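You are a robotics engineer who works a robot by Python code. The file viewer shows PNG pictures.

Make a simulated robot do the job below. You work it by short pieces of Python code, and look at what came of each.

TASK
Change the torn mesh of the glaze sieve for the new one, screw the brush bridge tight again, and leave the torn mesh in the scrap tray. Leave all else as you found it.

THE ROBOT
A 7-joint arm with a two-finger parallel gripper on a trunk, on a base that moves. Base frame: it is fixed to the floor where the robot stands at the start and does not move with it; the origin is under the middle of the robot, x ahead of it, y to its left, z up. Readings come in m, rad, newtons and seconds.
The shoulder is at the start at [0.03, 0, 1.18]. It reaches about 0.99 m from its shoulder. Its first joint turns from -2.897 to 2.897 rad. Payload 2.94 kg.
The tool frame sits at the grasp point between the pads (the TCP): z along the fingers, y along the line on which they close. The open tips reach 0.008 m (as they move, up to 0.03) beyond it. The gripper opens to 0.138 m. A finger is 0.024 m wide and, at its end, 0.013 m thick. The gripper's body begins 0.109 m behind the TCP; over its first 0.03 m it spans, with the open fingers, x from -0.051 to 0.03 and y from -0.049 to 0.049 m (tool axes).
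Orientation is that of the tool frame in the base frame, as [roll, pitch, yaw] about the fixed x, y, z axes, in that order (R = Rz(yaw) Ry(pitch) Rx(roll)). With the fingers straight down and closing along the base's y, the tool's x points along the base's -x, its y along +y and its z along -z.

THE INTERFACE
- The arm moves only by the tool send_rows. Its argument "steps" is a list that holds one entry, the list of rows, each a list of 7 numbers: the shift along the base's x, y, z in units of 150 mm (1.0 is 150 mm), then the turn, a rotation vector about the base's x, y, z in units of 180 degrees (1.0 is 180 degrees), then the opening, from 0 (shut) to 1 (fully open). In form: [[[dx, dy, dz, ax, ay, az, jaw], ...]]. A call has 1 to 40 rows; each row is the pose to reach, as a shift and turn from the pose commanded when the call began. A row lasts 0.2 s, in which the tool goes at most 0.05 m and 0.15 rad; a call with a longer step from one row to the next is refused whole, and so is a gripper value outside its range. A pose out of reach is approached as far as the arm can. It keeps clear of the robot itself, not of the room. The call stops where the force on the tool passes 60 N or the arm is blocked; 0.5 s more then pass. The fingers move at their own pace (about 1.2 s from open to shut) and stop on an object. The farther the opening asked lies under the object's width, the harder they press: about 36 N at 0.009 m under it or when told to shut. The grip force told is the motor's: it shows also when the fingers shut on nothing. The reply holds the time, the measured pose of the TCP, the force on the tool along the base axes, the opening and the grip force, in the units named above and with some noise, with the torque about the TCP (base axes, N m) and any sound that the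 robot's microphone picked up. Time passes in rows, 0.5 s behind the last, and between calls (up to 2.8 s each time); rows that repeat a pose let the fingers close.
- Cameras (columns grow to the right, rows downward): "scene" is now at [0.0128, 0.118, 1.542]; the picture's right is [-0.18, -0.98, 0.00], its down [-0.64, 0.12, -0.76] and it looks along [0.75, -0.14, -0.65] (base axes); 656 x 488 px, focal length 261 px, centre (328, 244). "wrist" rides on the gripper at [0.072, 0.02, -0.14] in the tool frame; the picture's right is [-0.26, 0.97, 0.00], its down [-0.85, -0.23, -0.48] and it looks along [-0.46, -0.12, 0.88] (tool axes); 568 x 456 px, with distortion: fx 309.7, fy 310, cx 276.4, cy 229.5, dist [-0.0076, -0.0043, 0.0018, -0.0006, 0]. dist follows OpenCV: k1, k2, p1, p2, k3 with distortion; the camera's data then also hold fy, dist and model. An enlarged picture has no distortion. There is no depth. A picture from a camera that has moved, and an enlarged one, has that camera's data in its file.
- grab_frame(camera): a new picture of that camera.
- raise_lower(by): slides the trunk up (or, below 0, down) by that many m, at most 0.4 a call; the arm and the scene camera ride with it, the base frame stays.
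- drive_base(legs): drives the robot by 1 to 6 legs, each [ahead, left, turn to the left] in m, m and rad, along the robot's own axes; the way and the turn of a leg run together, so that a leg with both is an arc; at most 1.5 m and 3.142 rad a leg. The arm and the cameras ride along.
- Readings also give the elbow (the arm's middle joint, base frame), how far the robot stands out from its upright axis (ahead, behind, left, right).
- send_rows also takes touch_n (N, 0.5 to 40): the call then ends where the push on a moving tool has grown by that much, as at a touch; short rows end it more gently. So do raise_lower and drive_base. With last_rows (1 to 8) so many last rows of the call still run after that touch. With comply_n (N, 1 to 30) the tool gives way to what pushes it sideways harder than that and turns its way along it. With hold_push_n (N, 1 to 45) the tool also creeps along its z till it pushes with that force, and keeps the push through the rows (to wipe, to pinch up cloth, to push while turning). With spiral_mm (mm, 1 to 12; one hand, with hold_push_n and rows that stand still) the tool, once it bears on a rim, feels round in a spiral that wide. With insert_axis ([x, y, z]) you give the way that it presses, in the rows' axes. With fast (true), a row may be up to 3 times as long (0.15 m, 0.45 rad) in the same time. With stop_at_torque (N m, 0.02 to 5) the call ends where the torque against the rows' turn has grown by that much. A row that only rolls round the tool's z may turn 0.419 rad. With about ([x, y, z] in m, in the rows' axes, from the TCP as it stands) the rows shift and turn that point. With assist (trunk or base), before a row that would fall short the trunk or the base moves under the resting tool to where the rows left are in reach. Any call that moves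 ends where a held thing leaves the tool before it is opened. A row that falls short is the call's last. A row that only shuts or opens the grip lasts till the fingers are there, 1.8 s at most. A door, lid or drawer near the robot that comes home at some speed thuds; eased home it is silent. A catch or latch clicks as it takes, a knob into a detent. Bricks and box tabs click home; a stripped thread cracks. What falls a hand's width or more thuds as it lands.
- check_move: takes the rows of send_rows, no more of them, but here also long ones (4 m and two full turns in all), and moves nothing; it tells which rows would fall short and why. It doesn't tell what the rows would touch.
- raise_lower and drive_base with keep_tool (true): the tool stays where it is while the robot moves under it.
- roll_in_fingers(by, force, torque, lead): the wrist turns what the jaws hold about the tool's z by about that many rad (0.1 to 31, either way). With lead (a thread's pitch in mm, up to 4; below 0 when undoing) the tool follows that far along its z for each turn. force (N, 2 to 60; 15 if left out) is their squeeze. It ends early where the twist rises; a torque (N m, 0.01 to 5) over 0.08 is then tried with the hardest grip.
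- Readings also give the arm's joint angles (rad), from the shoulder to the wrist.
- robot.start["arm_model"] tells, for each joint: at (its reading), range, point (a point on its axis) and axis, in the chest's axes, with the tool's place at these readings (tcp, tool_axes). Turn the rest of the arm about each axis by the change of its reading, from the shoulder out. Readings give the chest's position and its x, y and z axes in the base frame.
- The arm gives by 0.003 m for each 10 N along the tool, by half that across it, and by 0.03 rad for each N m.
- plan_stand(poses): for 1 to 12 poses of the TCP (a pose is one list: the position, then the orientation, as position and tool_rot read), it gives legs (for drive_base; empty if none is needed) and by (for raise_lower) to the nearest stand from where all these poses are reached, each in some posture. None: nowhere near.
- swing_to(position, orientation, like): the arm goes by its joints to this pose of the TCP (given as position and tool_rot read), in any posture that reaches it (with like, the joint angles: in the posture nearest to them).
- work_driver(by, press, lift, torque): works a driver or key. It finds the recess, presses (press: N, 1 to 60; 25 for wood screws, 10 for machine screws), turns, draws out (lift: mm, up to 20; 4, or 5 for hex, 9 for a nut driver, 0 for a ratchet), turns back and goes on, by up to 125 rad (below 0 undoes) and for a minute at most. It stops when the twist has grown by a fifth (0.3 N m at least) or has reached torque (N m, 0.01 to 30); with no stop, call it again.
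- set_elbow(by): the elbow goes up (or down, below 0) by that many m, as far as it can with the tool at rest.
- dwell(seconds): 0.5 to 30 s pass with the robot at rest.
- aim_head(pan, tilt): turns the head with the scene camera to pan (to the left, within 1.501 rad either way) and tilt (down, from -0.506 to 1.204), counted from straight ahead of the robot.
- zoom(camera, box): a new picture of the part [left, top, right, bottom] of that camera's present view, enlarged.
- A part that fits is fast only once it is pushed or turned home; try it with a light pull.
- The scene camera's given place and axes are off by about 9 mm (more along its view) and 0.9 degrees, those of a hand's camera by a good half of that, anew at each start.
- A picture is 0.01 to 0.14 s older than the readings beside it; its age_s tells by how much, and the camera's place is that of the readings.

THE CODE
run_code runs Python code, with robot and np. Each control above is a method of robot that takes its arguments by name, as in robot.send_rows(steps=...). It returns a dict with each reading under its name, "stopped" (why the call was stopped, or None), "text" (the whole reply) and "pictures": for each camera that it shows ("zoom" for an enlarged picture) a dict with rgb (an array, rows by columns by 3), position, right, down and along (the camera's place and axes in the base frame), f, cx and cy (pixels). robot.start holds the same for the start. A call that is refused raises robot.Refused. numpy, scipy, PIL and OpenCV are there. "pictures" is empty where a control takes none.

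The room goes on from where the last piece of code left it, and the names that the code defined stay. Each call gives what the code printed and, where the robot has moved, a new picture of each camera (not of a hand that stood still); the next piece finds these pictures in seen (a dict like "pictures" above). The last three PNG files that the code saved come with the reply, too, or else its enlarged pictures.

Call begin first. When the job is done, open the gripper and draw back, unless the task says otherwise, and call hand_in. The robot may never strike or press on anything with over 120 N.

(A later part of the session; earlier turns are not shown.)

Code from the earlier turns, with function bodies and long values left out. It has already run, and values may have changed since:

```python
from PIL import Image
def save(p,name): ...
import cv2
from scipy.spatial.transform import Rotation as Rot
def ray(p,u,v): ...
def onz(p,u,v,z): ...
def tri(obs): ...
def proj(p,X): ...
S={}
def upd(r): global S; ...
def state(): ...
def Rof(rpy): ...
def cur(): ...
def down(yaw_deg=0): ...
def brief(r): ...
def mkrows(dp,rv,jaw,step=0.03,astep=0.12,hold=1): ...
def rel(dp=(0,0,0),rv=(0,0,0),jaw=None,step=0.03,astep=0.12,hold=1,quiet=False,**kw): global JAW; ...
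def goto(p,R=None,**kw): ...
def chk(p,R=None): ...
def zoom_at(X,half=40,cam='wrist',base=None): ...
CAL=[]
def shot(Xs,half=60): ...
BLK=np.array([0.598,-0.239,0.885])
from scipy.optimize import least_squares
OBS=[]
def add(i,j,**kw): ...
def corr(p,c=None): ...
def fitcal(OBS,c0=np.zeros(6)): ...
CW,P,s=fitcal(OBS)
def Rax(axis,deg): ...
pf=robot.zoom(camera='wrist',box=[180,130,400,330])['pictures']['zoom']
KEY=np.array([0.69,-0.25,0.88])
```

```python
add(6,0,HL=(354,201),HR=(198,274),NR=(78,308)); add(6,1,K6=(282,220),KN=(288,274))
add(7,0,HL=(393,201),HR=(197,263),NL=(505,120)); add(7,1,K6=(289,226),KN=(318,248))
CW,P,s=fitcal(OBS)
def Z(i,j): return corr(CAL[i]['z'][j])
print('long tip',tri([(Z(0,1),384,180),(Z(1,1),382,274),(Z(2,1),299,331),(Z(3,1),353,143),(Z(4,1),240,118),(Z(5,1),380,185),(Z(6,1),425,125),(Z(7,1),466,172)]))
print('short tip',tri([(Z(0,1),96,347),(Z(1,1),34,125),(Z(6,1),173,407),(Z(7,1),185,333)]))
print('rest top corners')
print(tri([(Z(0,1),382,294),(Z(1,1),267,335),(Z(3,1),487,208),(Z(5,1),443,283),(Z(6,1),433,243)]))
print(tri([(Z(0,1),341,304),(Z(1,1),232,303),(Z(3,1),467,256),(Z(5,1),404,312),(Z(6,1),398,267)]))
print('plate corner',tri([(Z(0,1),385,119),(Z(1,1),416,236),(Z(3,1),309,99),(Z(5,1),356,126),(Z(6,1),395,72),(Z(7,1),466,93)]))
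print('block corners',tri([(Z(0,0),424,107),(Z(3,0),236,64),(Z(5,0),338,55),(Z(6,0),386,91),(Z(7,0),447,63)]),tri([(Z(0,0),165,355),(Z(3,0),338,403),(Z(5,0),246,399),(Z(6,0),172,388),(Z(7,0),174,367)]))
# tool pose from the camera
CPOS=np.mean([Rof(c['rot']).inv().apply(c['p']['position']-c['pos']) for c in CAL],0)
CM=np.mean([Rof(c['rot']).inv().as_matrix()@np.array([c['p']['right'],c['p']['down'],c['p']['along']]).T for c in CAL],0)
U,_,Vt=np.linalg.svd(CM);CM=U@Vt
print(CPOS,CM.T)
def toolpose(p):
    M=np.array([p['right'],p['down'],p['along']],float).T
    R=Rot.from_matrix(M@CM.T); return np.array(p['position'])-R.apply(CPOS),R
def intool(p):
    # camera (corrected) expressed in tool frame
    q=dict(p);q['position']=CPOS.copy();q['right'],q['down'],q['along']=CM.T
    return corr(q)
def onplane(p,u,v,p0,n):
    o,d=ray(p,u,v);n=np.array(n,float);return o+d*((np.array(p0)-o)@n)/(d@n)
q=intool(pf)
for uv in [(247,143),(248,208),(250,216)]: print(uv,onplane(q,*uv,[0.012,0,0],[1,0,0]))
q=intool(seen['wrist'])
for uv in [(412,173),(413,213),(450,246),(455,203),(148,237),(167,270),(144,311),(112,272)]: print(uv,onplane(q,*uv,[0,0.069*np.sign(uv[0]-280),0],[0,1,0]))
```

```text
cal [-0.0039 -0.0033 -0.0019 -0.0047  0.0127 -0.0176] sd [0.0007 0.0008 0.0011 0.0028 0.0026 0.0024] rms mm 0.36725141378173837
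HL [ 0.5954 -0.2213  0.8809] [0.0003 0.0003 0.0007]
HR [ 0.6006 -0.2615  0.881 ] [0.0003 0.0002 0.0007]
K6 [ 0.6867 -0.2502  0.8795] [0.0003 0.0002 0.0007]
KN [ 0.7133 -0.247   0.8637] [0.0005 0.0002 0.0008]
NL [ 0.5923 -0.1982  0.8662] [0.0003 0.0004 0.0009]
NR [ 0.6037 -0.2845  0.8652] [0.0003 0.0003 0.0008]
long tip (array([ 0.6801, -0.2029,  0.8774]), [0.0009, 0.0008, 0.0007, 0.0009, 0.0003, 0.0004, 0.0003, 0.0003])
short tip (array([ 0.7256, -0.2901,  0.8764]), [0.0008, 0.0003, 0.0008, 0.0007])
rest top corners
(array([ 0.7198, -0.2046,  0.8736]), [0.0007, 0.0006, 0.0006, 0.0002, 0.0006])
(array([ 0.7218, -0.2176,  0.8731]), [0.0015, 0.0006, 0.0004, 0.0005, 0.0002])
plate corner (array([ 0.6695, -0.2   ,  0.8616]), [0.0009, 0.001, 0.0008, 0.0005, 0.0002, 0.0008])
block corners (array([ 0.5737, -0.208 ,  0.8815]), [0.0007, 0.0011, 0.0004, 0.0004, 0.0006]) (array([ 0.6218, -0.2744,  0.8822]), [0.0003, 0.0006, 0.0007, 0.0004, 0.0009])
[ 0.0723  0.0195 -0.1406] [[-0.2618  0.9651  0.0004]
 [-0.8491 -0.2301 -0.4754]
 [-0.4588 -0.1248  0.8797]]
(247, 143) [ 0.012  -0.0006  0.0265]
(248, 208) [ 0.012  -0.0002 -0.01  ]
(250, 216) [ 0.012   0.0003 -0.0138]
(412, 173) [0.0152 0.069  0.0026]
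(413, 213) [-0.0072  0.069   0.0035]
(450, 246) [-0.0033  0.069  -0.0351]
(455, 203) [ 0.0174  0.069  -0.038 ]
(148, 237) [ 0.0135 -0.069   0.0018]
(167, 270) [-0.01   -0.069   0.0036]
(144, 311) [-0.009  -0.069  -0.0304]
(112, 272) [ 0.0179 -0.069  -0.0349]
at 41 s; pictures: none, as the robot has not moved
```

```python
goto([0.598,-0.2414,0.97],down(7.3),jaw=0.0,hold=4)
goto([0.598,-0.2414,0.92],down(7.3))
r=rel([0,0,-0.02],step=0.001,hold=0,touch_n=3)
print(r['text'])
r=state(); print(r['text'])
pt=robot.zoom(camera='wrist',box=[200,130,360,258])['pictures']['zoom']; save(pt,'f.png')
print(toolpose(pt)[0])
rel([0,0,0.06])
```

```text
t 43.0 pos [0.5985, -0.2395, 0.9722] rot [3.139, -0.001, -3.012] F [-0.5, 0.6, 0.4] T [0.0, 0.01, 0.0] w 0.0 g 27.3 stop None
t 44.0 pos [0.5976, -0.2398, 0.9191] rot [3.139, -0.001, -3.012] F [-0.2, 0.1, -0.6] T [0.01, 0.01, -0.02] w 0.0 g 27.1 stop None
t 47.2 pos [0.5975, -0.2427, 0.9077] rot [3.139, 0.001, -3.012] F [1.2, 0.5, -0.3] T [-0.01, 0.01, -0.02] w 0.0 g 26.7 stop stopped in row 14: the force on the tool changed by as much as was asked; the commanded pose now lies on the row's line, as far along as the tool got
time: 47.2
position: [0.5975, -0.2427, 0.9077]
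tool_rot: [3.139, 0.001, -3.012]
force: [1.2, 0.5, -0.3]
ft_torque: [-0.01, 0.01, -0.02]
width: 0.0
grip_force: 26.7
joint angles: [0.115, 0.599, -0.318, 2.026, 0.342, 0.567, -0.684]
elbow: [0.4099, -0.1437, 1.4603]
joints allow a turn about the tool's z of: [4.363, -3.491]
trunk travel left (down, up): [-0.4, 0.054]
robot x, y, heading: [0.1494, -0.1338, 0.118]
stands out: [0.487, 0.283, 0.283, 0.283]
chest position: [0.1483, -0.1338, 1.1791]
chest axes: [[0.9932, 0.1168, 0.0], [-0.1168, 0.9932, 0.0], [0.0, 0.0, 1.0]]
head pan, tilt: [-0.099, 0.852]
stopped in row 14: the force on the tool changed by as much as was asked; the commanded pose now lies on the row's line, as far along as the tool got
time: 47.8
position: [0.5975, -0.2427, 0.9077]
tool_rot: [3.139, 0.001, -3.012]
force: [0.1, -0.8, 0.4]
mean force: [0.15, -0.19, 0.11]
ft_torque: [-0.02, 0.0, 0.02]
width: 0.0
grip_force: 27.3
joint angles: [0.115, 0.599, -0.318, 2.026, 0.342, 0.567, -0.684]
elbow: [0.4099, -0.1437, 1.4603]
trunk travel left (down, up): [-0.4, 0.054]
robot x, y, heading: [0.1494, -0.1338, 0.118]
stands out: [0.487, 0.283, 0.283, 0.283]
chest position: [0.1483, -0.1338, 1.1792]
chest axes: [[0.9932, 0.1168, 0.0], [-0.1168, 0.9932, 0.0], [0.0, 0.0, 1.0]]
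head pan, tilt: [-0.099, 0.852]
[ 0.5971 -0.2421  0.9069]
t 48.7 pos [0.5964, -0.2432, 0.9674] rot [3.139, 0.001, -3.012] F [-0.7, 0.0, 0.2] T [0.01, 0.03, 0.01] w 0.0 g 27.2 stop None
at 49 s; pictures: scene, wrist, f.png
```

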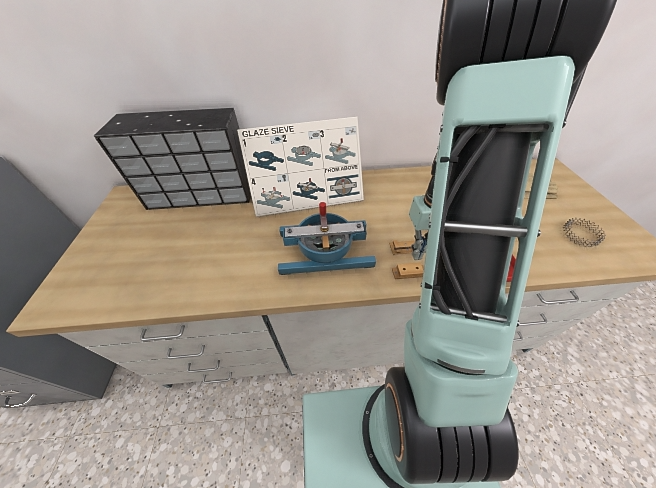

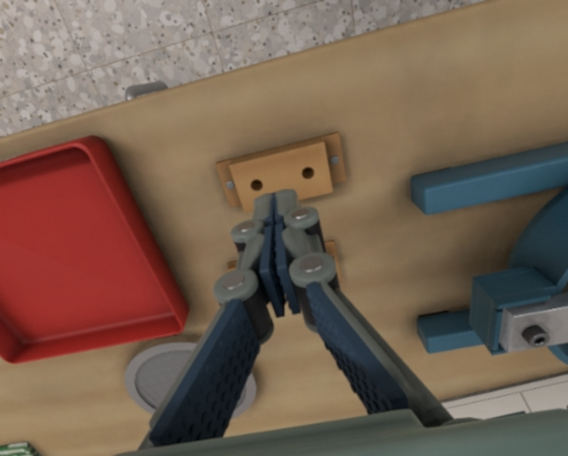

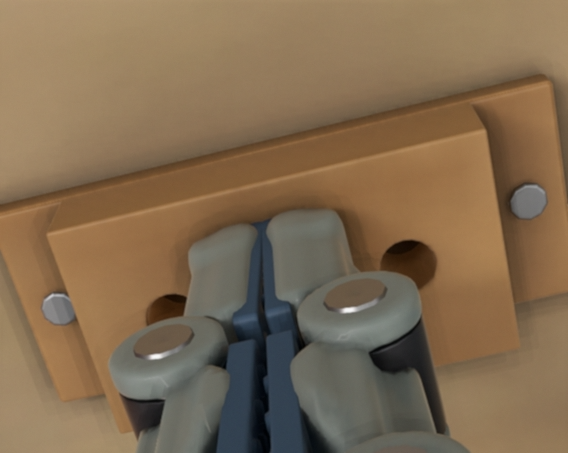

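```python
def look(X,half=50):
    p=robot.grab_frame(camera='wrist')['pictures']['wrist']
    return corr(zoom_at(X,half,base=corr(p)))
def wide(): return corr(robot.grab_frame(camera='wrist')['pictures']['wrist'])
def side(ps,name):
    h=min(p['rgb'].shape[0] for p in ps)
    Image.fromarray(np.hstack([p['rgb'][:h] for p in ps])).save(name)
SR=np.array([0.70,-0.086,0.96]); SL=np.array([0.672,0.14,0.96]); SC=(SR+SL)/2
goto([0.62,-0.2,1.09],down(7),jaw=1.0)
goto([0.68,-0.07,1.09],down(7)); state()
A1=[look(SR,45),look(SC,90)]; wA1=wide()
goto([0.66,0.12,1.09],down(7)); state()
A2=[look(SL,45),look(SC,90)]; wA2=wide()
side(A1,'a.png'); side(A2,'b.png'); save(wA1,'c.png')
```

```text
t 50.3 pos [0.6199, -0.1989, 1.0916] rot [-3.138, 0.0, -3.02] F [0.0, 0.3, 0.3] T [-0.01, -0.01, -0.03] w 0.138 g 0.1 stop None
t 51.7 pos [0.6809, -0.0699, 1.0923] rot [-3.137, -0.002, -3.02] F [-0.1, 0.0, 0.2] T [0.03, -0.01, -0.02] w 0.138 g 0.1 stop None
t 54.3 pos [0.6597, 0.1215, 1.0867] rot [3.136, 0.002, -3.019] F [0.1, 0.6, -0.5] T [-0.01, -0.01, -0.01] w 0.138 g 0.2 stop None
at 55 s; pictures: scene, wrist, a.png, b.png, c.png
```

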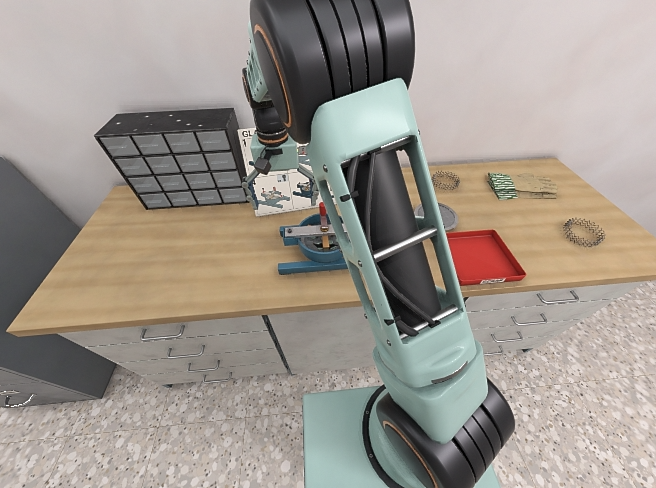

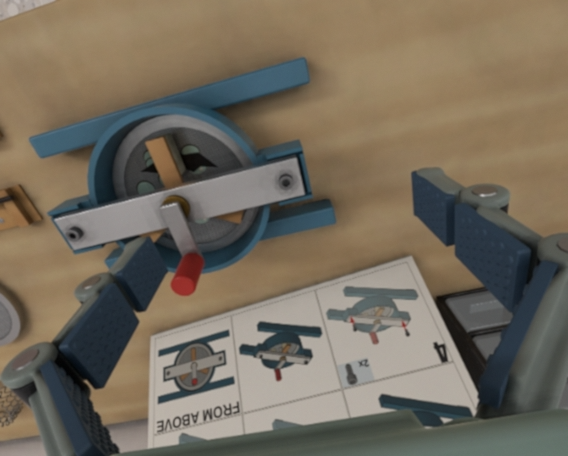

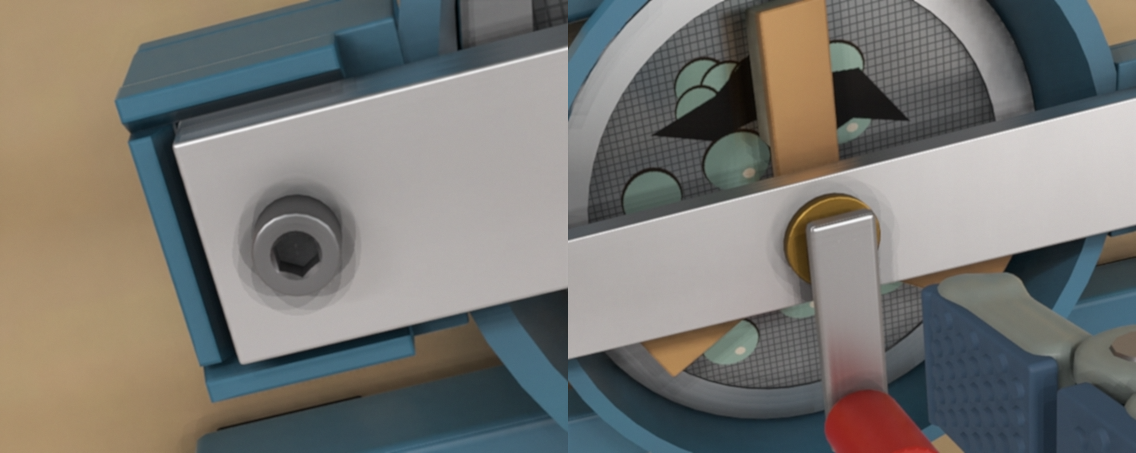

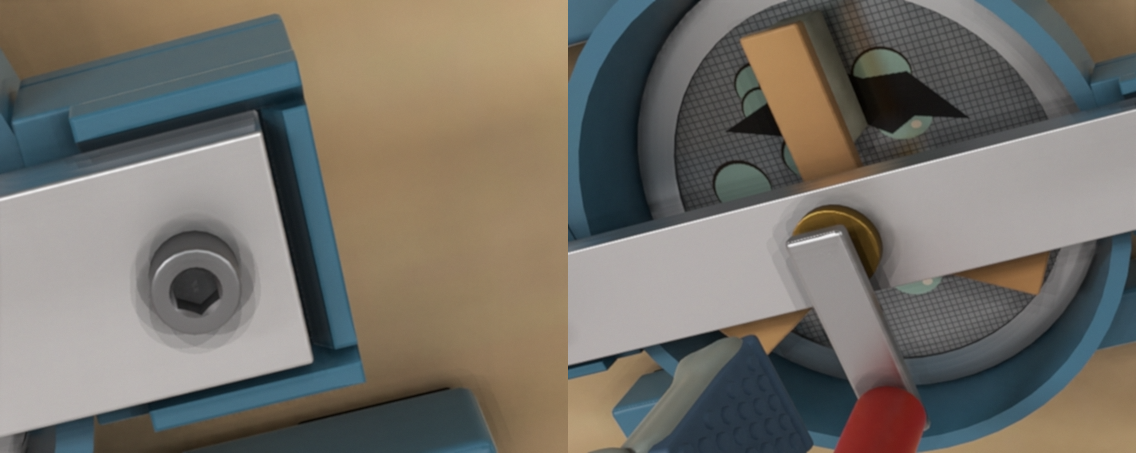

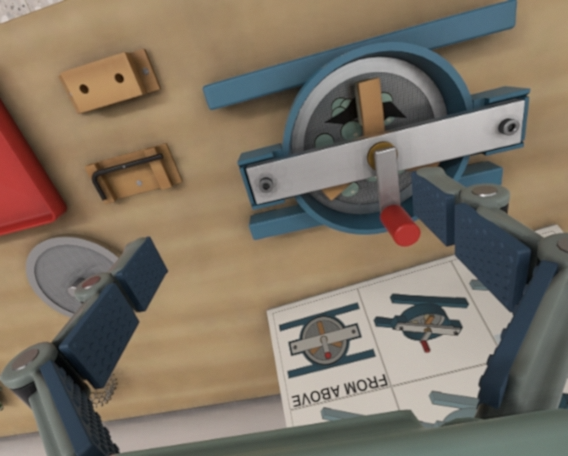

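```python
A2b=look(SR,45)
goto([0.70,0.12,1.09],down(-80)); state()
A3=[look(SL,45),look(SR,45),look(SC,100)]; wA3=wide()
side([A2b,A3[0]],'a.png'); side(A3[1:],'b.png')
```

```text
t 57.9 pos [0.7004, 0.1193, 1.0897] rot [3.141, -0.003, 1.744] F [0.3, 0.1, 0.6] T [0.0, 0.01, 0.01] w 0.138 g 0.0 stop None
at 58 s; pictures: scene, wrist, a.png, b.png
```

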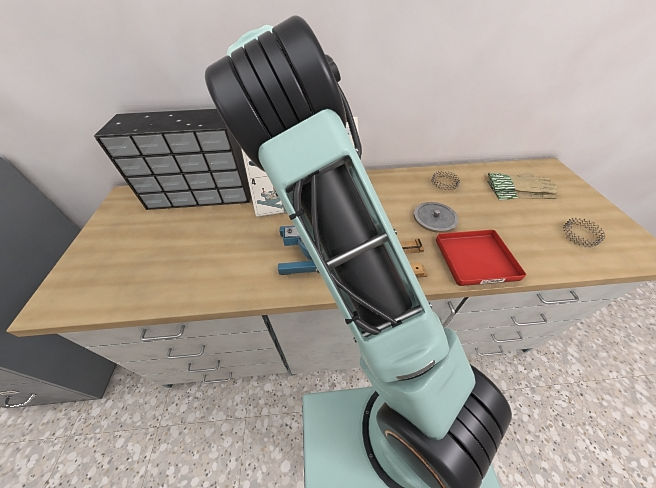

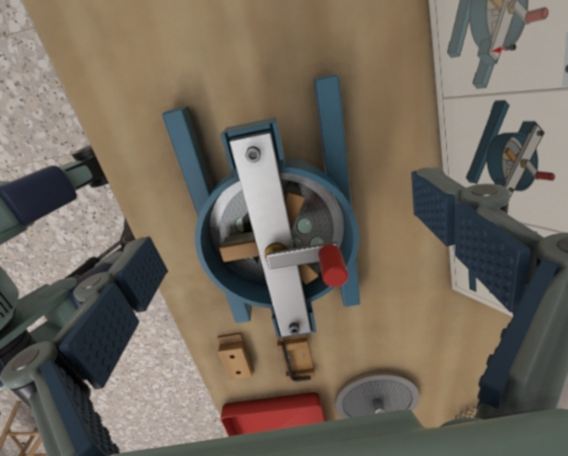

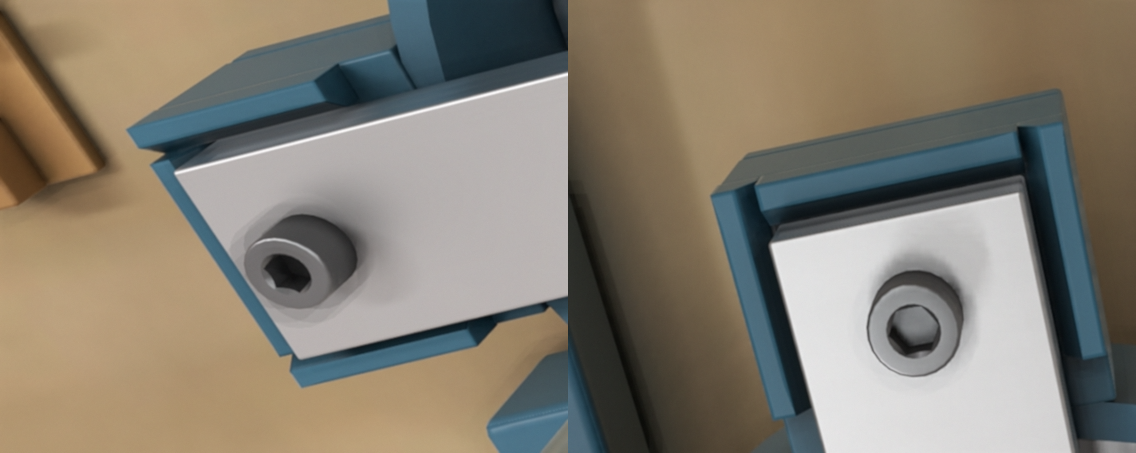

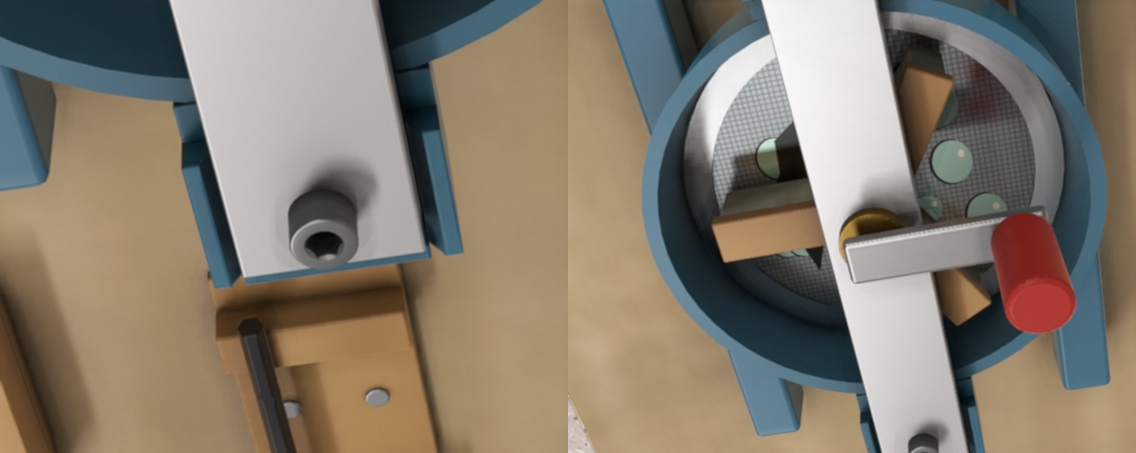

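```python
SR,e=tri([(A1[0],297,254),(A2b,286,273),(A3[1],324,244)]);print('SR',SR,e)
SL,e=tri([(A2[0],196,292),(A3[0],345,331),(wA1,510.5,128)]);print('SL',SL,e)
print('R near corner',tri([(A1[0],174,147),(A2b,175,173),(A3[1],244,277)]))
print('R far corner',tri([(A1[0],240,364),(A2b,300,359),(A3[1],426,252)]))
print('L near corner',tri([(A2[0],261,133),(A3[0],202,243)]))
print('L far corner',tri([(A2[0],313,362),(A3[0],452,193)]))
print('handle top',tri([(wA1,406,235),(wA3,336,277),(wA2,183,284)]))
print('crank end',tri([(A1[1],240,229),(A2[1],219,241),(A3[2],285,282)]),tri([(A1[1],304,215),(A2[1],271,229),(A3[2],278,243)]))
print('wall top',tri([(A1[0],116,101),(A2b,128,130),(A3[1],212,287)]))
print('brush end',tri([(A1[1],191,13),(A2[1],172,39),(A3[2],156,263)]))
print('rail corner',tri([(wA1,210,109),(wA2,38,157),(wA3,235,322)]))
def hexang(p,pts,c):
    X=np.array([onz(p,u,v,c[2]) for u,v in pts]); m=X.mean(0)
    d=X-m; a=np.degrees(np.arctan2(d[:,1],d[:,0]))
    return m,np.hypot(d[:,0],d[:,1]),a%60
print(hexang(A1[0],[(272,244),(293,231),(317,239),(320,263),(301,278),(275,269)],SR))
print(hexang(A2[0],[(171,281),(191,266),(217,274),(222,302),(202,318),(175,308)],SL))
print(hexang(A3[0],[(319,324),(339,305),(366,312),(372,339),(353,357),(326,350)],SL))
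```

```text
SR [ 0.7049 -0.0853  0.9642] [0.0026, 0.0008, 0.0022]
SL [0.6774 0.1268 0.9645] [0.0007, 0.0016, 0.0022]
R near corner (array([ 0.6891, -0.1014,  0.9564]), [0.0025, 0.0005, 0.0021])
R far corner (array([ 0.7249, -0.0972,  0.956 ]), [0.0026, 0.0005, 0.0022])
L near corner (array([0.6593, 0.1378, 0.9546]), [0.0002, 0.0002])
L far corner (array([0.6948, 0.1424, 0.9551]), [0.0002, 0.0002])
handle top (array([0.7431, 0.0273, 1.0106]), [0.002, 0.0025, 0.0011])
crank end (array([0.683 , 0.0113, 0.9707]), [0.0019, 0.0003, 0.0018]) (array([0.6814, 0.028 , 0.971 ]), [0.0023, 0.001, 0.0022])
wall top (array([ 0.6826, -0.1092,  0.9516]), [0.0024, 0.0007, 0.0018])
brush end (array([0.6304, 0.0041, 0.9428]), [0.0026, 0.0004, 0.0022])
rail corner (array([ 0.6326, -0.1278,  0.9078]), [0.0059, 0.0048, 0.0091])
(array([ 0.7023, -0.0844,  0.9642]), array([0.0038, 0.0036, 0.0038, 0.0037, 0.0038, 0.0039]), array([59.1068, 59.8226,  0.3164,  1.0376,  2.4984, 59.1771]))
(array([0.678 , 0.1264, 0.9645]), array([0.004 , 0.0039, 0.0039, 0.004 , 0.0041, 0.0039]), array([59.2012,  4.9918,  5.1535, 59.8277,  5.2886,  2.2127]))
(array([0.6791, 0.1265, 0.9645]), array([0.0038, 0.0037, 0.0039, 0.0037, 0.0037, 0.0039]), array([40.7805, 38.7214, 39.1124, 39.3952, 39.6978, 38.8229]))
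at 58 s; pictures: none, as the robot has not moved
```

```python
def uncorr(q,c):
    M2=np.array([q['right'],q['down'],q['along']]).T
    M=M2@Rot.from_rotvec(c[3:6]).as_matrix().T
    p=dict(q);p['position']=q['position']-M@c[:3];p['right'],p['down'],p['along']=M.T
    return p
CW0=CW.copy()
def add2(q,**kw):
    p=uncorr(q,CW0)
    for k,(u,v) in kw.items(): OBS.append((p,k,u,v))
n0=len(OBS)
add2(A1[0],SR=(297,254),RN=(174,147),RF=(240,364),WT=(116,101))
add2(A2b,SR=(286,273),RN=(175,173),RF=(300,359),WT=(128,130))
add2(A3[1],SR=(324,244),RN=(244,277),RF=(426,252),WT=(212,287))
add2(A2[0],SL=(196,292),LN=(261,133),LF=(313,362))
add2(A3[0],SL=(345,331),LN=(202,243),LF=(452,193))
add2(A1[1],C1=(240,229),C2=(304,215),BE=(191,13));add2(A2[1],C1=(219,241),C2=(271,229),BE=(172,39));add2(A3[2],C1=(285,282),C2=(278,243),BE=(156,263))
add2(wA1,SL=(510.5,128),HL=(119,78),HR=(84,90))
CW1,P1,s=fitcal(OBS,CW)
rr=(s.fun[:-6]*0.4).reshape(-1,2)
for o,r_ in zip(OBS,rr): print(o[1],r_.round(1),end=' | ')
```

```text
cal [-0.0026 -0.0013  0.0024  0.0033  0.0054 -0.0057] sd [0.0003 0.0005 0.0004 0.0017 0.0012 0.0008] rms mm 0.496487849222667
BE [0.6307 0.0048 0.941 ] [0.0002 0.0003 0.0006]
C1 [0.6832 0.0111 0.9688] [0.0003 0.0003 0.0006]
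C2 [0.6817 0.0277 0.9693] [0.0003 0.0002 0.0006]
HL [ 0.5967 -0.2212  0.8823] [0.0002 0.0001 0.0004]
HR [ 0.6014 -0.2606  0.8823] [0.0002 0.0002 0.0004]
K6 [ 0.6855 -0.2506  0.8808] [0.0002 0.0002 0.0005]
KN [ 0.7117 -0.2478  0.8648] [0.0002 0.0002 0.0005]
LF [0.6951 0.1415 0.9553] [0.0003 0.0003 0.0012]
LN [0.6601 0.1375 0.9551] [0.0003 0.0003 0.0012]
NL [ 0.5938 -0.1984  0.8684] [0.0002 0.0002 0.0006]
NR [ 0.6037 -0.2833  0.8665] [0.0002 0.0002 0.0006]
RF [ 0.7231 -0.0972  0.9538] [0.0003 0.0004 0.0007]
RN [ 0.6876 -0.101   0.9541] [0.0003 0.0004 0.0007]
SL [0.6792 0.1258 0.9631] [0.0002 0.0003 0.0006]
SR [ 0.7035 -0.0852  0.9621] [0.0003 0.0004 0.0007]
WT [ 0.6811 -0.1087  0.9493] [0.0003 0.0004 0.0007]
HL [-0.3  0.1] | HR [-0.4  0.4] | NL [-0.3  0.2] | NR [-0.2 -0.1] | K6 [-0.6  0.1] | KN [-0.4  0.4] | HR [ 0.1 -0.2] | HL [ 0.2 -0.4] | NR [ 0.4 -0.4] | K6 [ 0.6 -0.4] | KN [ 0.6 -0.4] | HR [0.1 0.2] | HL [0.4 0.3] | NR [0.2 0.3] | K6 [0.5 0.4] | KN [0.7 0.3] | HL [ 0.7 -0.8] | HR [ 0.9 -0.6] | NL [ 0.6 -0.8] | K6 [ 0.7 -0.8] | KN [ 0.6 -0.7] | HL [ 0.2 -0.4] | HR [ 0.5 -0.4] | NL [-0.2  0. ] | NR [ 0.  -0.4] | K6 [ 0.2 -0.2] | KN [ 0.1 -0.2] | HL [ 0.2 -0.6] | HR [ 0.3 -0.4] | NL [ 0.1 -0.9] | K6 [ 0.3 -0.4] | KN [ 0.3 -0.4] | HL [0.6 1.1] | HR [0.4 1.2] | NR [0.1 0.8] | K6 [0.3 1.2] | KN [0.2 1.2] | HL [-1.1  0.1] | HR [-1.   0.3] | NL [-1.3  0.6] | K6 [-1.1  0. ] | KN [-0.9 -0.1] | SR [-0.4  0.3] | RN [-0.3  0.2] | RF [-0.3  0.3] | WT [-0.2  0.1] | SR [0.6 0.1] | RN [0.5 0.1] | RF [0.4 0.2] | WT [ 0.5 -0.2] | SR [-0.6  0.4] | RN [-0.4  0.3] | RF [-0.6  0.1] | WT [-0.1  0.5] | SL [-0.1  0.2] | LN [-0.1  0.1] | LF [-0.1  0.1] | SL [-0.  -0.1] | LN [-0.1 -0.1] | LF [-0.1 -0.1] | C1 [-0.1 -0.4] | C2 [-0.5 -0.2] | BE [-0.2  0.4] | C1 [0.  0.5] | C2 [0.8 0.6] | BE [0.  0.2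] | C1 [-0.1 -0.1] | C2 [-0.6  0.3] | BE [-0.7 -0.2] | SL [-0.  -0.1] | HL [-0.2 -0.5] | HR [-0.1 -1.7] |
at 58 s; pictures: none, as the robot has not moved
```

```python
CW=CW1.copy()
SR=np.array([0.7035,-0.0852,0.9625]); SL=np.array([0.6792,0.1258,0.9628]); SC=(SR+SL)/2
def rawzoom(X,half=50):
    p=robot.grab_frame(camera='wrist')['pictures']['wrist']
    return zoom_at(X,half,base=corr(p))
def look(X,half=50):
    p=rawzoom(X,half); q=corr(p); q['tool']=toolpose(p); return q
def circ(c,r,n=40,R=None):
    a=np.linspace(0,2*np.pi,n);L=np.c_[r*np.cos(a),r*np.sin(a),0*a]
    return c+(L if R is None else R.apply(L))
def draw(p,polys,name=None,scale=2,pts=()):
    im=cv2.resize(p['rgb'],None,fx=scale,fy=scale,interpolation=cv2.INTER_CUBIC)
    cols=[(0,255,0),(255,0,0),(0,200,255),(255,255,0),(255,0,255)]
    for i,L in enumerate(polys):
        uv=np.array([(proj(p,X)+0.5)*scale-0.5 for X in L])
        cv2.polylines(im,[np.round(uv*16).astype(np.int32)],False,cols[i%5],1,cv2.LINE_AA,4)
    for i,X in enumerate(pts):
        uv=(proj(p,X)+0.5)*scale-0.5; cv2.drawMarker(im,tuple(int(round(x)) for x in uv),cols[i%5],cv2.MARKER_CROSS,10,1)
    if name: Image.fromarray(im).save(name)
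    return im
goto([0.70,-0.0852,1.09],down(6.6),jaw=0.25)
goto([SR[0],SR[1],1.0],down(6.6)); state()
q=look(SR,50); print(q['tool'][0],S['position'],S['width'])
tp,tR=q['tool']
draw(q,[circ(SR,0.0065),circ(np.r_[tp[:2],SR[2]],0.0065)],'a.png')
```

```text
t 61.6 pos [0.7012, -0.085, 1.0908] rot [3.139, -0.001, -3.028] F [-0.3, -0.2, 0.1] T [0.0, 0.0, 0.02] w 0.0342 g 0.0 stop None
t 63.0 pos [0.7017, -0.086, 0.9999] rot [3.14, -0.001, -3.03] F [-0.3, -1.2, 0.7] T [0.0, 0.04, 0.0] w 0.0342 g 0.0 stop None
[ 0.7017 -0.0866  0.9999] [0.7018, -0.086, 1.0] 0.0342
at 63 s; pictures: scene, wrist, a.png
```

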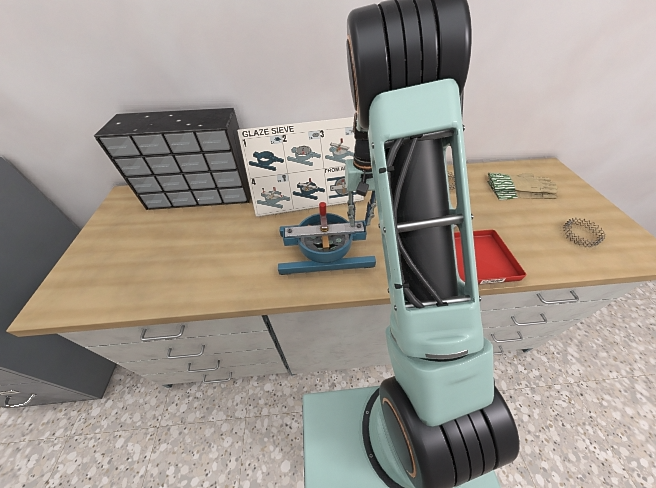

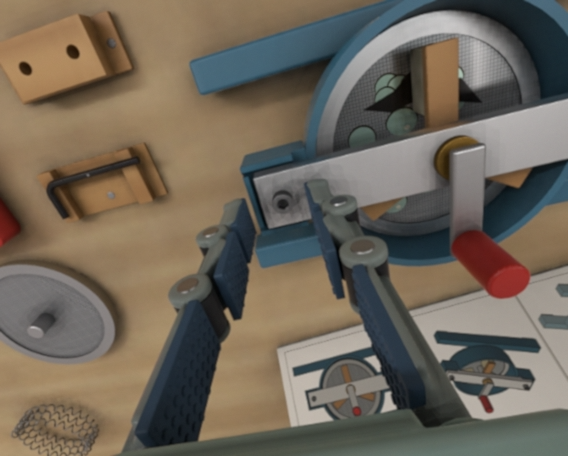

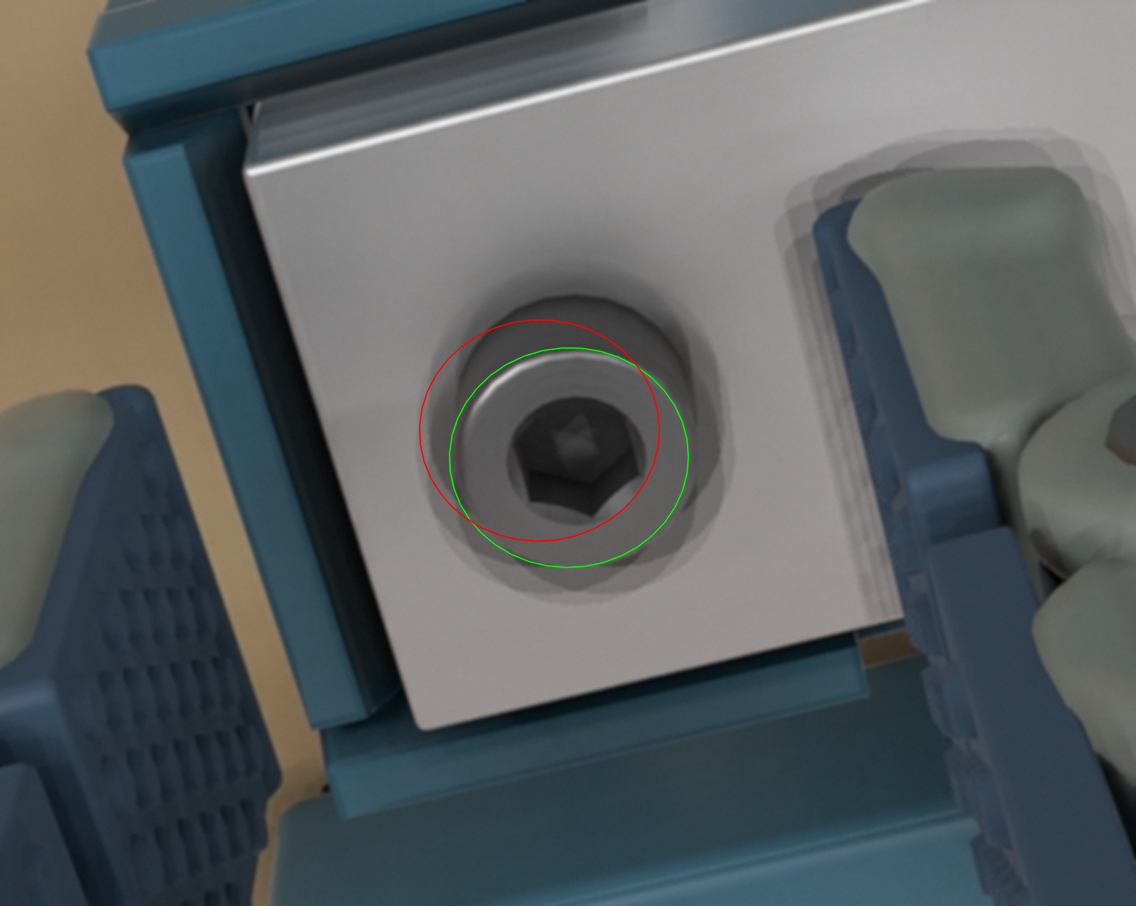

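```python
c=onz(q,577/2,460/2,SR[2]); print(c)
HEXR=hexang(q,[(530/2,501/2),(594/2,517/2),(641/2,474/2)],SR)
for uv in [(530,501),(594,517),(641,474)]:
    d=onz(q,uv[0]/2,uv[1]/2,SR[2])-c; print(np.hypot(*d[:2]),np.degrees(np.arctan2(d[1],d[0]))%60)
rel(np.r_[c[:2]-tp[:2],0.9830-tp[2]],step=0.004,touch_n=5)
rel(jaw=0.0,hold=2)
q0=look(SR,50)
def ft():
    r=state(); return np.array(r.get('mean force',r['force'])),np.array(r['ft_torque'])
print(ft())
for i in range(6):
    rel(rv=[0,0,0.03],astep=0.015,hold=1)
q1=look(SR,50)
side([q0,q1],'a.png')
```

```text
[ 0.7037 -0.0847  0.9625]
0.0035276580340069794 5.363522394690996
0.003537790914434134 7.4754640671490575
0.0035958541837389567 8.216923278697024
t 65.3 pos [0.7041, -0.0834, 0.9866] rot [3.139, -0.001, -3.03] F [-0.2, -0.7, 0.6] T [0.01, 0.03, 0.02] w 0.0342 g 0.0 stop stopped in row 6: the force on the tool changed by as much as was asked; the commanded pose now lies on the row's line, as far along as the tool got
t 66.4 pos [0.704, -0.0832, 0.9871] rot [3.139, -0.001, -3.03] F [0.3, 1.0, 1.8] T [0.04, 0.02, -0.01] w 0.0116 g 35.7 stop None
(array([0.1 , 1.24, 1.12]), array([ 0.04, -0.03,  0.06]))
t 67.6 pos [0.705, -0.0839, 0.9872] rot [3.14, 0.0, -3.005] F [-0.3, 0.8, 1.9] T [0.04, -0.02, -0.12] w 0.0116 g 35.7 stop None
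t 68.3 pos [0.7049, -0.0838, 0.9872] rot [3.141, 0.001, -2.977] F [-0.6, 0.1, 2.0] T [0.02, -0.01, -0.07] w 0.0116 g 35.3 stop None
t 69.1 pos [0.705, -0.0837, 0.9872] rot [3.14, -0.001, -2.943] F [-1.9, 0.7, 2.4] T [-0.02, 0.06, -0.09] w 0.0116 g 35.9 stop None
t 69.8 pos [0.705, -0.0837, 0.9872] rot [3.14, -0.002, -2.915] F [-0.5, 0.5, 2.4] T [0.02, 0.04, -0.05] w 0.0116 g 35.6 stop None
t 70.5 pos [0.705, -0.0836, 0.9872] rot [3.14, -0.004, -2.883] F [-2.5, 0.6, 2.5] T [-0.02, -0.02, -0.07] w 0.0116 g 35.8 stop None
t 71.3 pos [0.7049, -0.0836, 0.9873] rot [3.14, 0.001, -2.851] F [-2.3, 0.3, 3.4] T [-0.01, -0.01, -0.09] w 0.0116 g 35.6 stop None
at 71 s; pictures: scene, wrist, a.png
```

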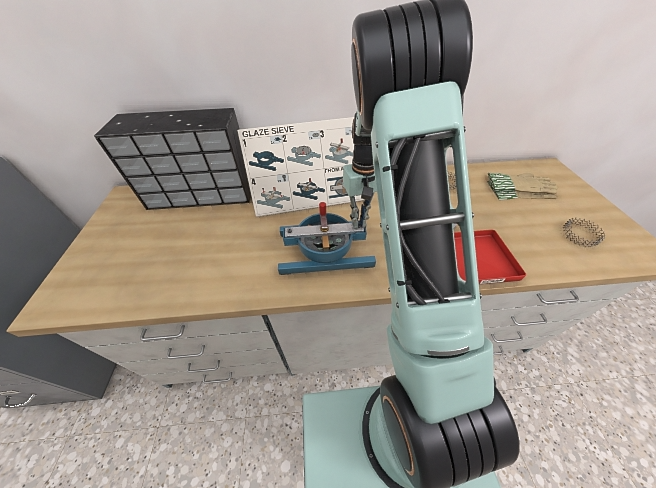

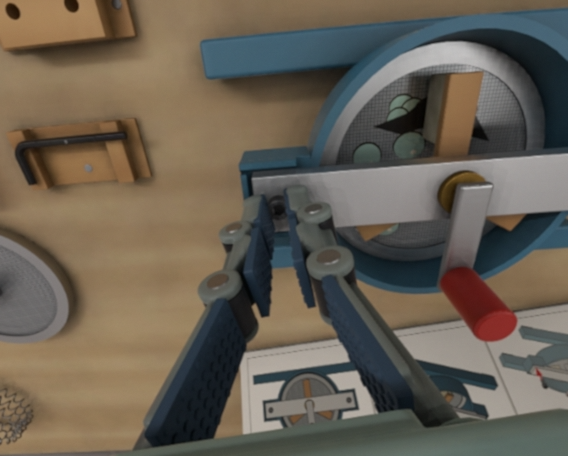

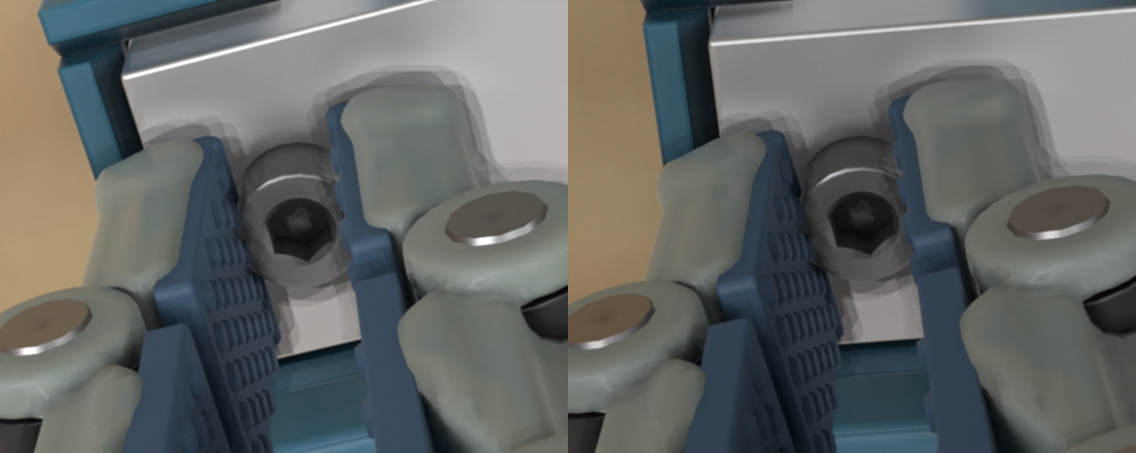

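```python
rel(jaw=0.22,hold=1)
rel([0,0,0.013],[0,0,-0.18],step=0.005); state()
q=look(SR,50); tp,tR=q['tool']; print(tp)
def hexpoly(c,deg,r=0.0035):
    a=np.radians(deg+60*np.arange(7)); return c+np.c_[r*np.cos(a),r*np.sin(a),0*a]
def ortho(p,c,half=0.012,n=480):
    # picture rectified on the level plane through c; x up, y left
    g=(np.arange(n)-(n-1)/2)/(n/2)*half
    X=np.stack([c[0]-g[:,None]+0*g[None,:],c[1]-g[None,:]+0*g[:,None],np.full((n,n),c[2])],-1)
    d=X-p['position'];zz=d@p['along']
    u=(p['cx']+p['f']*(d@p['right'])/zz).astype(np.float32);v=(p['cy']+p['f']*(d@p['down'])/zz).astype(np.float32)
    return cv2.remap(p['rgb'],u,v,cv2.INTER_CUBIC)
def ortho_mark(im,half,deg=None,rs=(0.0065,)):
    im=np.clip((im/255.)**0.7*255,0,255).astype(np.uint8).copy();n=im.shape[0];k=n/2/half;c=(n-1)/2
    for r in rs: cv2.circle(im,(int(c*16),int(c*16)),int(r*k*16),(0,255,0),1,cv2.LINE_AA,4)
    if deg is not None:
        for j in range(6):
            a=np.radians(deg+60*j)
            cv2.line(im,(int(c-np.sin(a)*0.0042*k),int(c-np.cos(a)*0.0042*k)),(int(c-np.sin(a)*0.006*k),int(c-np.cos(a)*0.006*k)),(255,0,0),1,cv2.LINE_AA)
    return im
Image.fromarray(np.hstack([ortho_mark(ortho(x,c,0.01),0.01,7) for x in (q0,q1,q)])).save('a.png')
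```

```text
t 72.3 pos [0.7058, -0.0848, 0.9865] rot [3.14, 0.001, -2.849] F [0.8, -0.1, -0.1] T [0.01, 0.0, -0.03] w 0.0303 g 0.0 stop None
t 73.3 pos [0.7047, -0.0837, 1.0007] rot [3.14, 0.002, -3.028] F [-0.2, 0.3, 0.3] T [0.01, -0.01, -0.04] w 0.0303 g 0.1 stop None
[ 0.7045 -0.0846  0.9997]
at 74 s; pictures: scene, wrist, a.png
```

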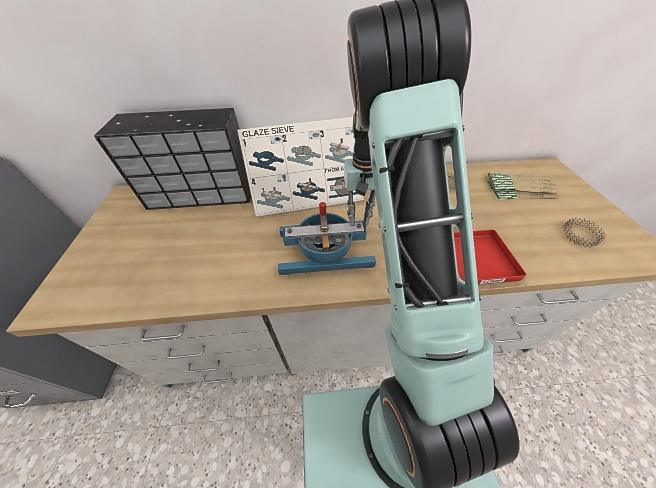

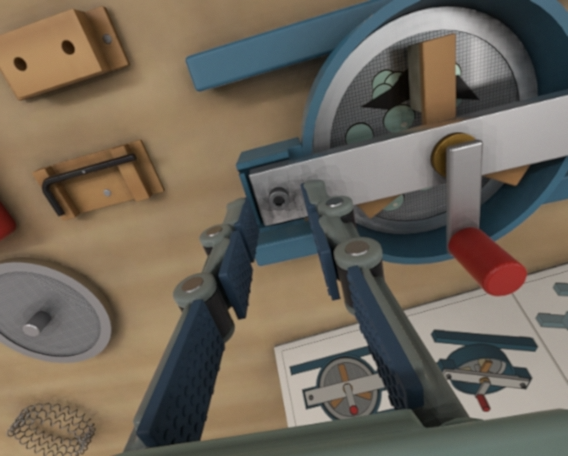

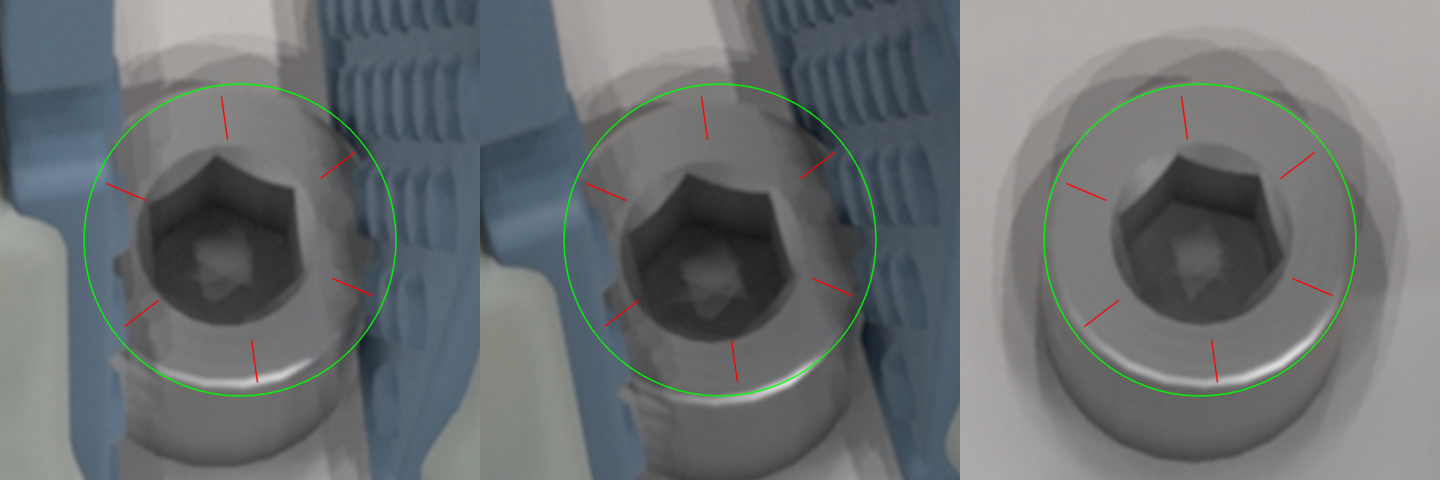

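```python
rel([0,0,0.08])
goto([SL[0],SL[1],1.08],down(6.6))
goto([SL[0],SL[1],1.0],down(6.6)); state()
q=look(SL,50); tp,tR=q['tool']; print(tp)
Image.fromarray(ortho_mark(ortho(q,SL,0.01),0.01,39)).save('a.png')
```

```text
t 74.9 pos [0.7056, -0.0826, 1.0795] rot [3.14, 0.002, -3.026] F [0.5, -0.7, 0.3] T [0.01, 0.02, -0.01] w 0.0303 g 0.1 stop None
t 77.2 pos [0.6789, 0.1232, 1.0804] rot [3.14, 0.001, -3.026] F [0.3, 0.6, -0.6] T [-0.02, -0.01, 0.04] w 0.0303 g 0.0 stop None
t 78.5 pos [0.6797, 0.1259, 0.9974] rot [3.141, -0.004, -3.032] F [0.2, -0.6, 0.5] T [0.04, 0.0, -0.03] w 0.0303 g 0.0 stop None
[0.6761 0.1256 0.9973]
at 79 s; pictures: scene, wrist, a.png
```

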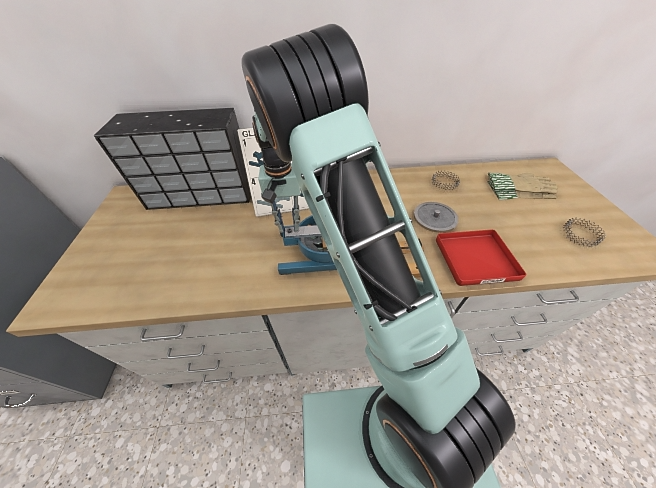

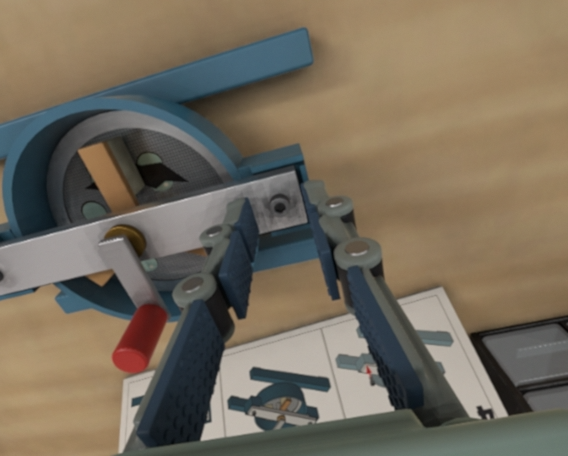

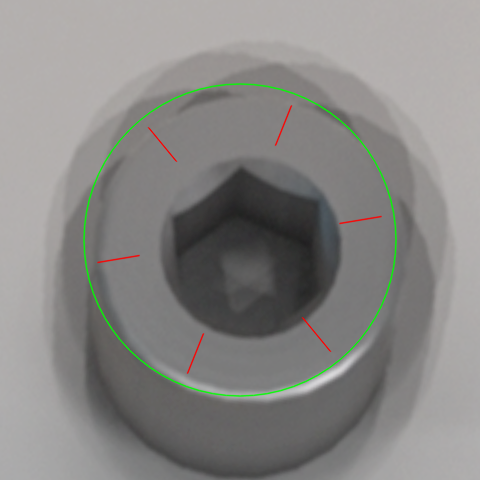

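```python
print(S['position'],S['tool_rot'],tp,tR.as_euler('xyz'))
def o2w(c,u,v,half=0.01,n=480): return c+np.array([-(v-(n-1)/2),-(u-(n-1)/2),0])/(n/2)*half
cL=o2w(SL,251,247); print(cL)
rel(np.r_[cL[:2]-tp[:2],0.989-tp[2]],step=0.003); state()
q=look(SL,50); tp,tR=q['tool']; print(S['position'],tp)
save(q,'a.png')
```

```text
[0.6797, 0.126, 0.9977] [-3.141, -0.002, -3.03] [0.6761 0.1256 0.9973] [ 3.1412 -0.0016 -3.0313]
[0.6789 0.1253 0.9628]
t 79.9 pos [0.6819, 0.1268, 0.9914] rot [3.141, -0.003, -3.033] F [-0.3, 0.1, 0.4] T [0.02, 0.02, 0.01] w 0.0311 g 0.0 stop None
[0.6817, 0.1267, 0.9911] [0.6811 0.1261 0.9893]
at 80 s; pictures: scene, wrist, a.png
```

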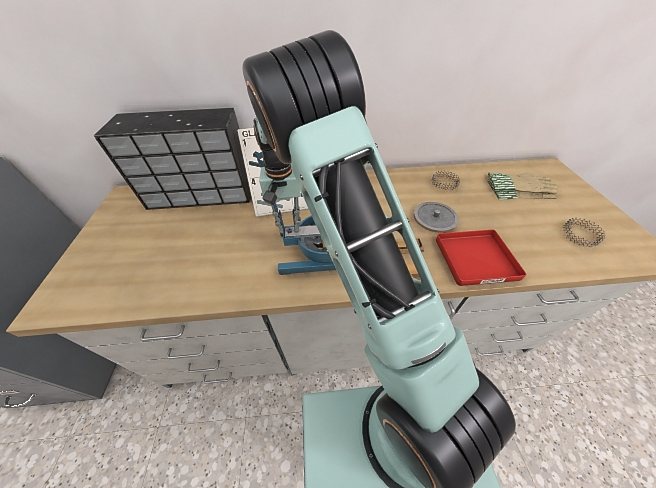

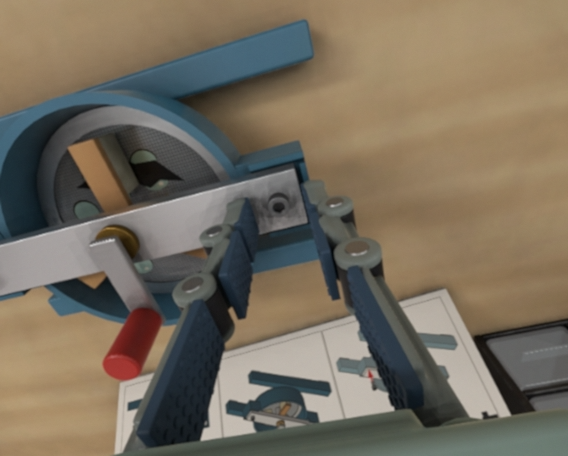

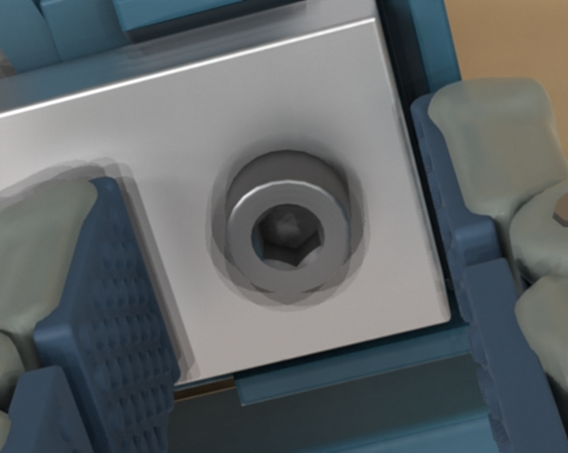

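```python
def look(X,half=50):
    p=rawzoom(X,half); q=corr(p); q['tool']=toolpose(p); q['t']=intool(p); return q
def tz(q,u,v,z): return onplane(q['t'],u,v,[0,0,z],[0,0,1])
tp,tR=q['tool']
zt=(tp[2]+S['position'][2])/2-SL[2]
cT=tR.inv().apply(onz(q,288,236,tp[2]-zt)-tp); print(cT,zt)
d=tR.apply([cT[0],cT[1],0]); d[2]=-0.003
rel(d,step=0.002)
rel(jaw=0.0,hold=2)
def tq(n=4):
    T=[];F=[]
    for i in range(n):
        r=state();T.append(r['ft_torque']);F.append(r['mean force'] if 'mean force' in r else r['force'])
    return np.mean(F,0).round(1),np.mean(T,0).round(3)
print(tq())
for i in range(12):
    rel(rv=[0,0,0.004],hold=0,quiet=True); print(i,S['tool_rot'][2],S['ft_torque'][2],tq(3))
```

```text
[ 0.0009 -0.0003  0.0274] 0.027399574471734245
t 81.1 pos [0.6799, 0.1262, 0.9877] rot [-3.141, -0.001, -3.031] F [0.7, 0.1, 0.2] T [-0.01, -0.03, -0.02] w 0.0311 g 0.1 stop None
t 82.3 pos [0.6792, 0.1271, 0.9874] rot [3.14, -0.001, -3.031] F [-0.1, 2.6, 0.2] T [0.02, 0.03, 0.0] w 0.0115 g 35.8 stop None
(array([-0. ,  2.7,  0. ]), array([ 0.04 , -0.017,  0.022]))
0 -3.031 0.0 (array([-0.1,  2.6,  0.1]), array([0.077, 0.01 , 0.027]))
1 -3.025 -0.07 (array([-0.3,  0.6,  0.2]), array([0.003, 0.013, 0.037]))
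2 -3.019 0.08 (array([-0.4,  0.1, -0.1]), array([-0.007,  0.023,  0.02 ]))
3 -3.015 -0.07 (array([0.4, 2.5, 0.1]), array([ 0.043, -0.007,  0.003]))
4 -3.011 0.0 (array([0.4, 2.9, 0.2]), array([ 0.03 , -0.01 ,  0.013]))
5 -3.011 0.04 (array([-0. ,  2.2,  0.2]), array([0.053, 0.003, 0.037]))
6 -3.003 0.0 (array([-1.7,  2.6,  0.3]), array([ 0.023,  0.003, -0.017]))
7 -3.002 -0.06 (array([-0.1,  2.9, -0.1]), array([0.06 , 0.023, 0.003]))
8 -2.999 -0.09 (array([0.3, 2.9, 0.1]), array([ 0.007,  0.003, -0.003]))
9 -2.993 -0.01 (array([-0. ,  2.8, -0.1]), array([0.07, 0.  , 0.  ]))
10 -2.987 -0.08 (array([0.1, 2.4, 0.1]), array([0.053, 0.   , 0.023]))
11 -2.985 0.0 (array([-0.3,  2.6,  0.5]), array([ 0.08, -0.03,  0.01]))
at 107 s; pictures: scene, wrist
```

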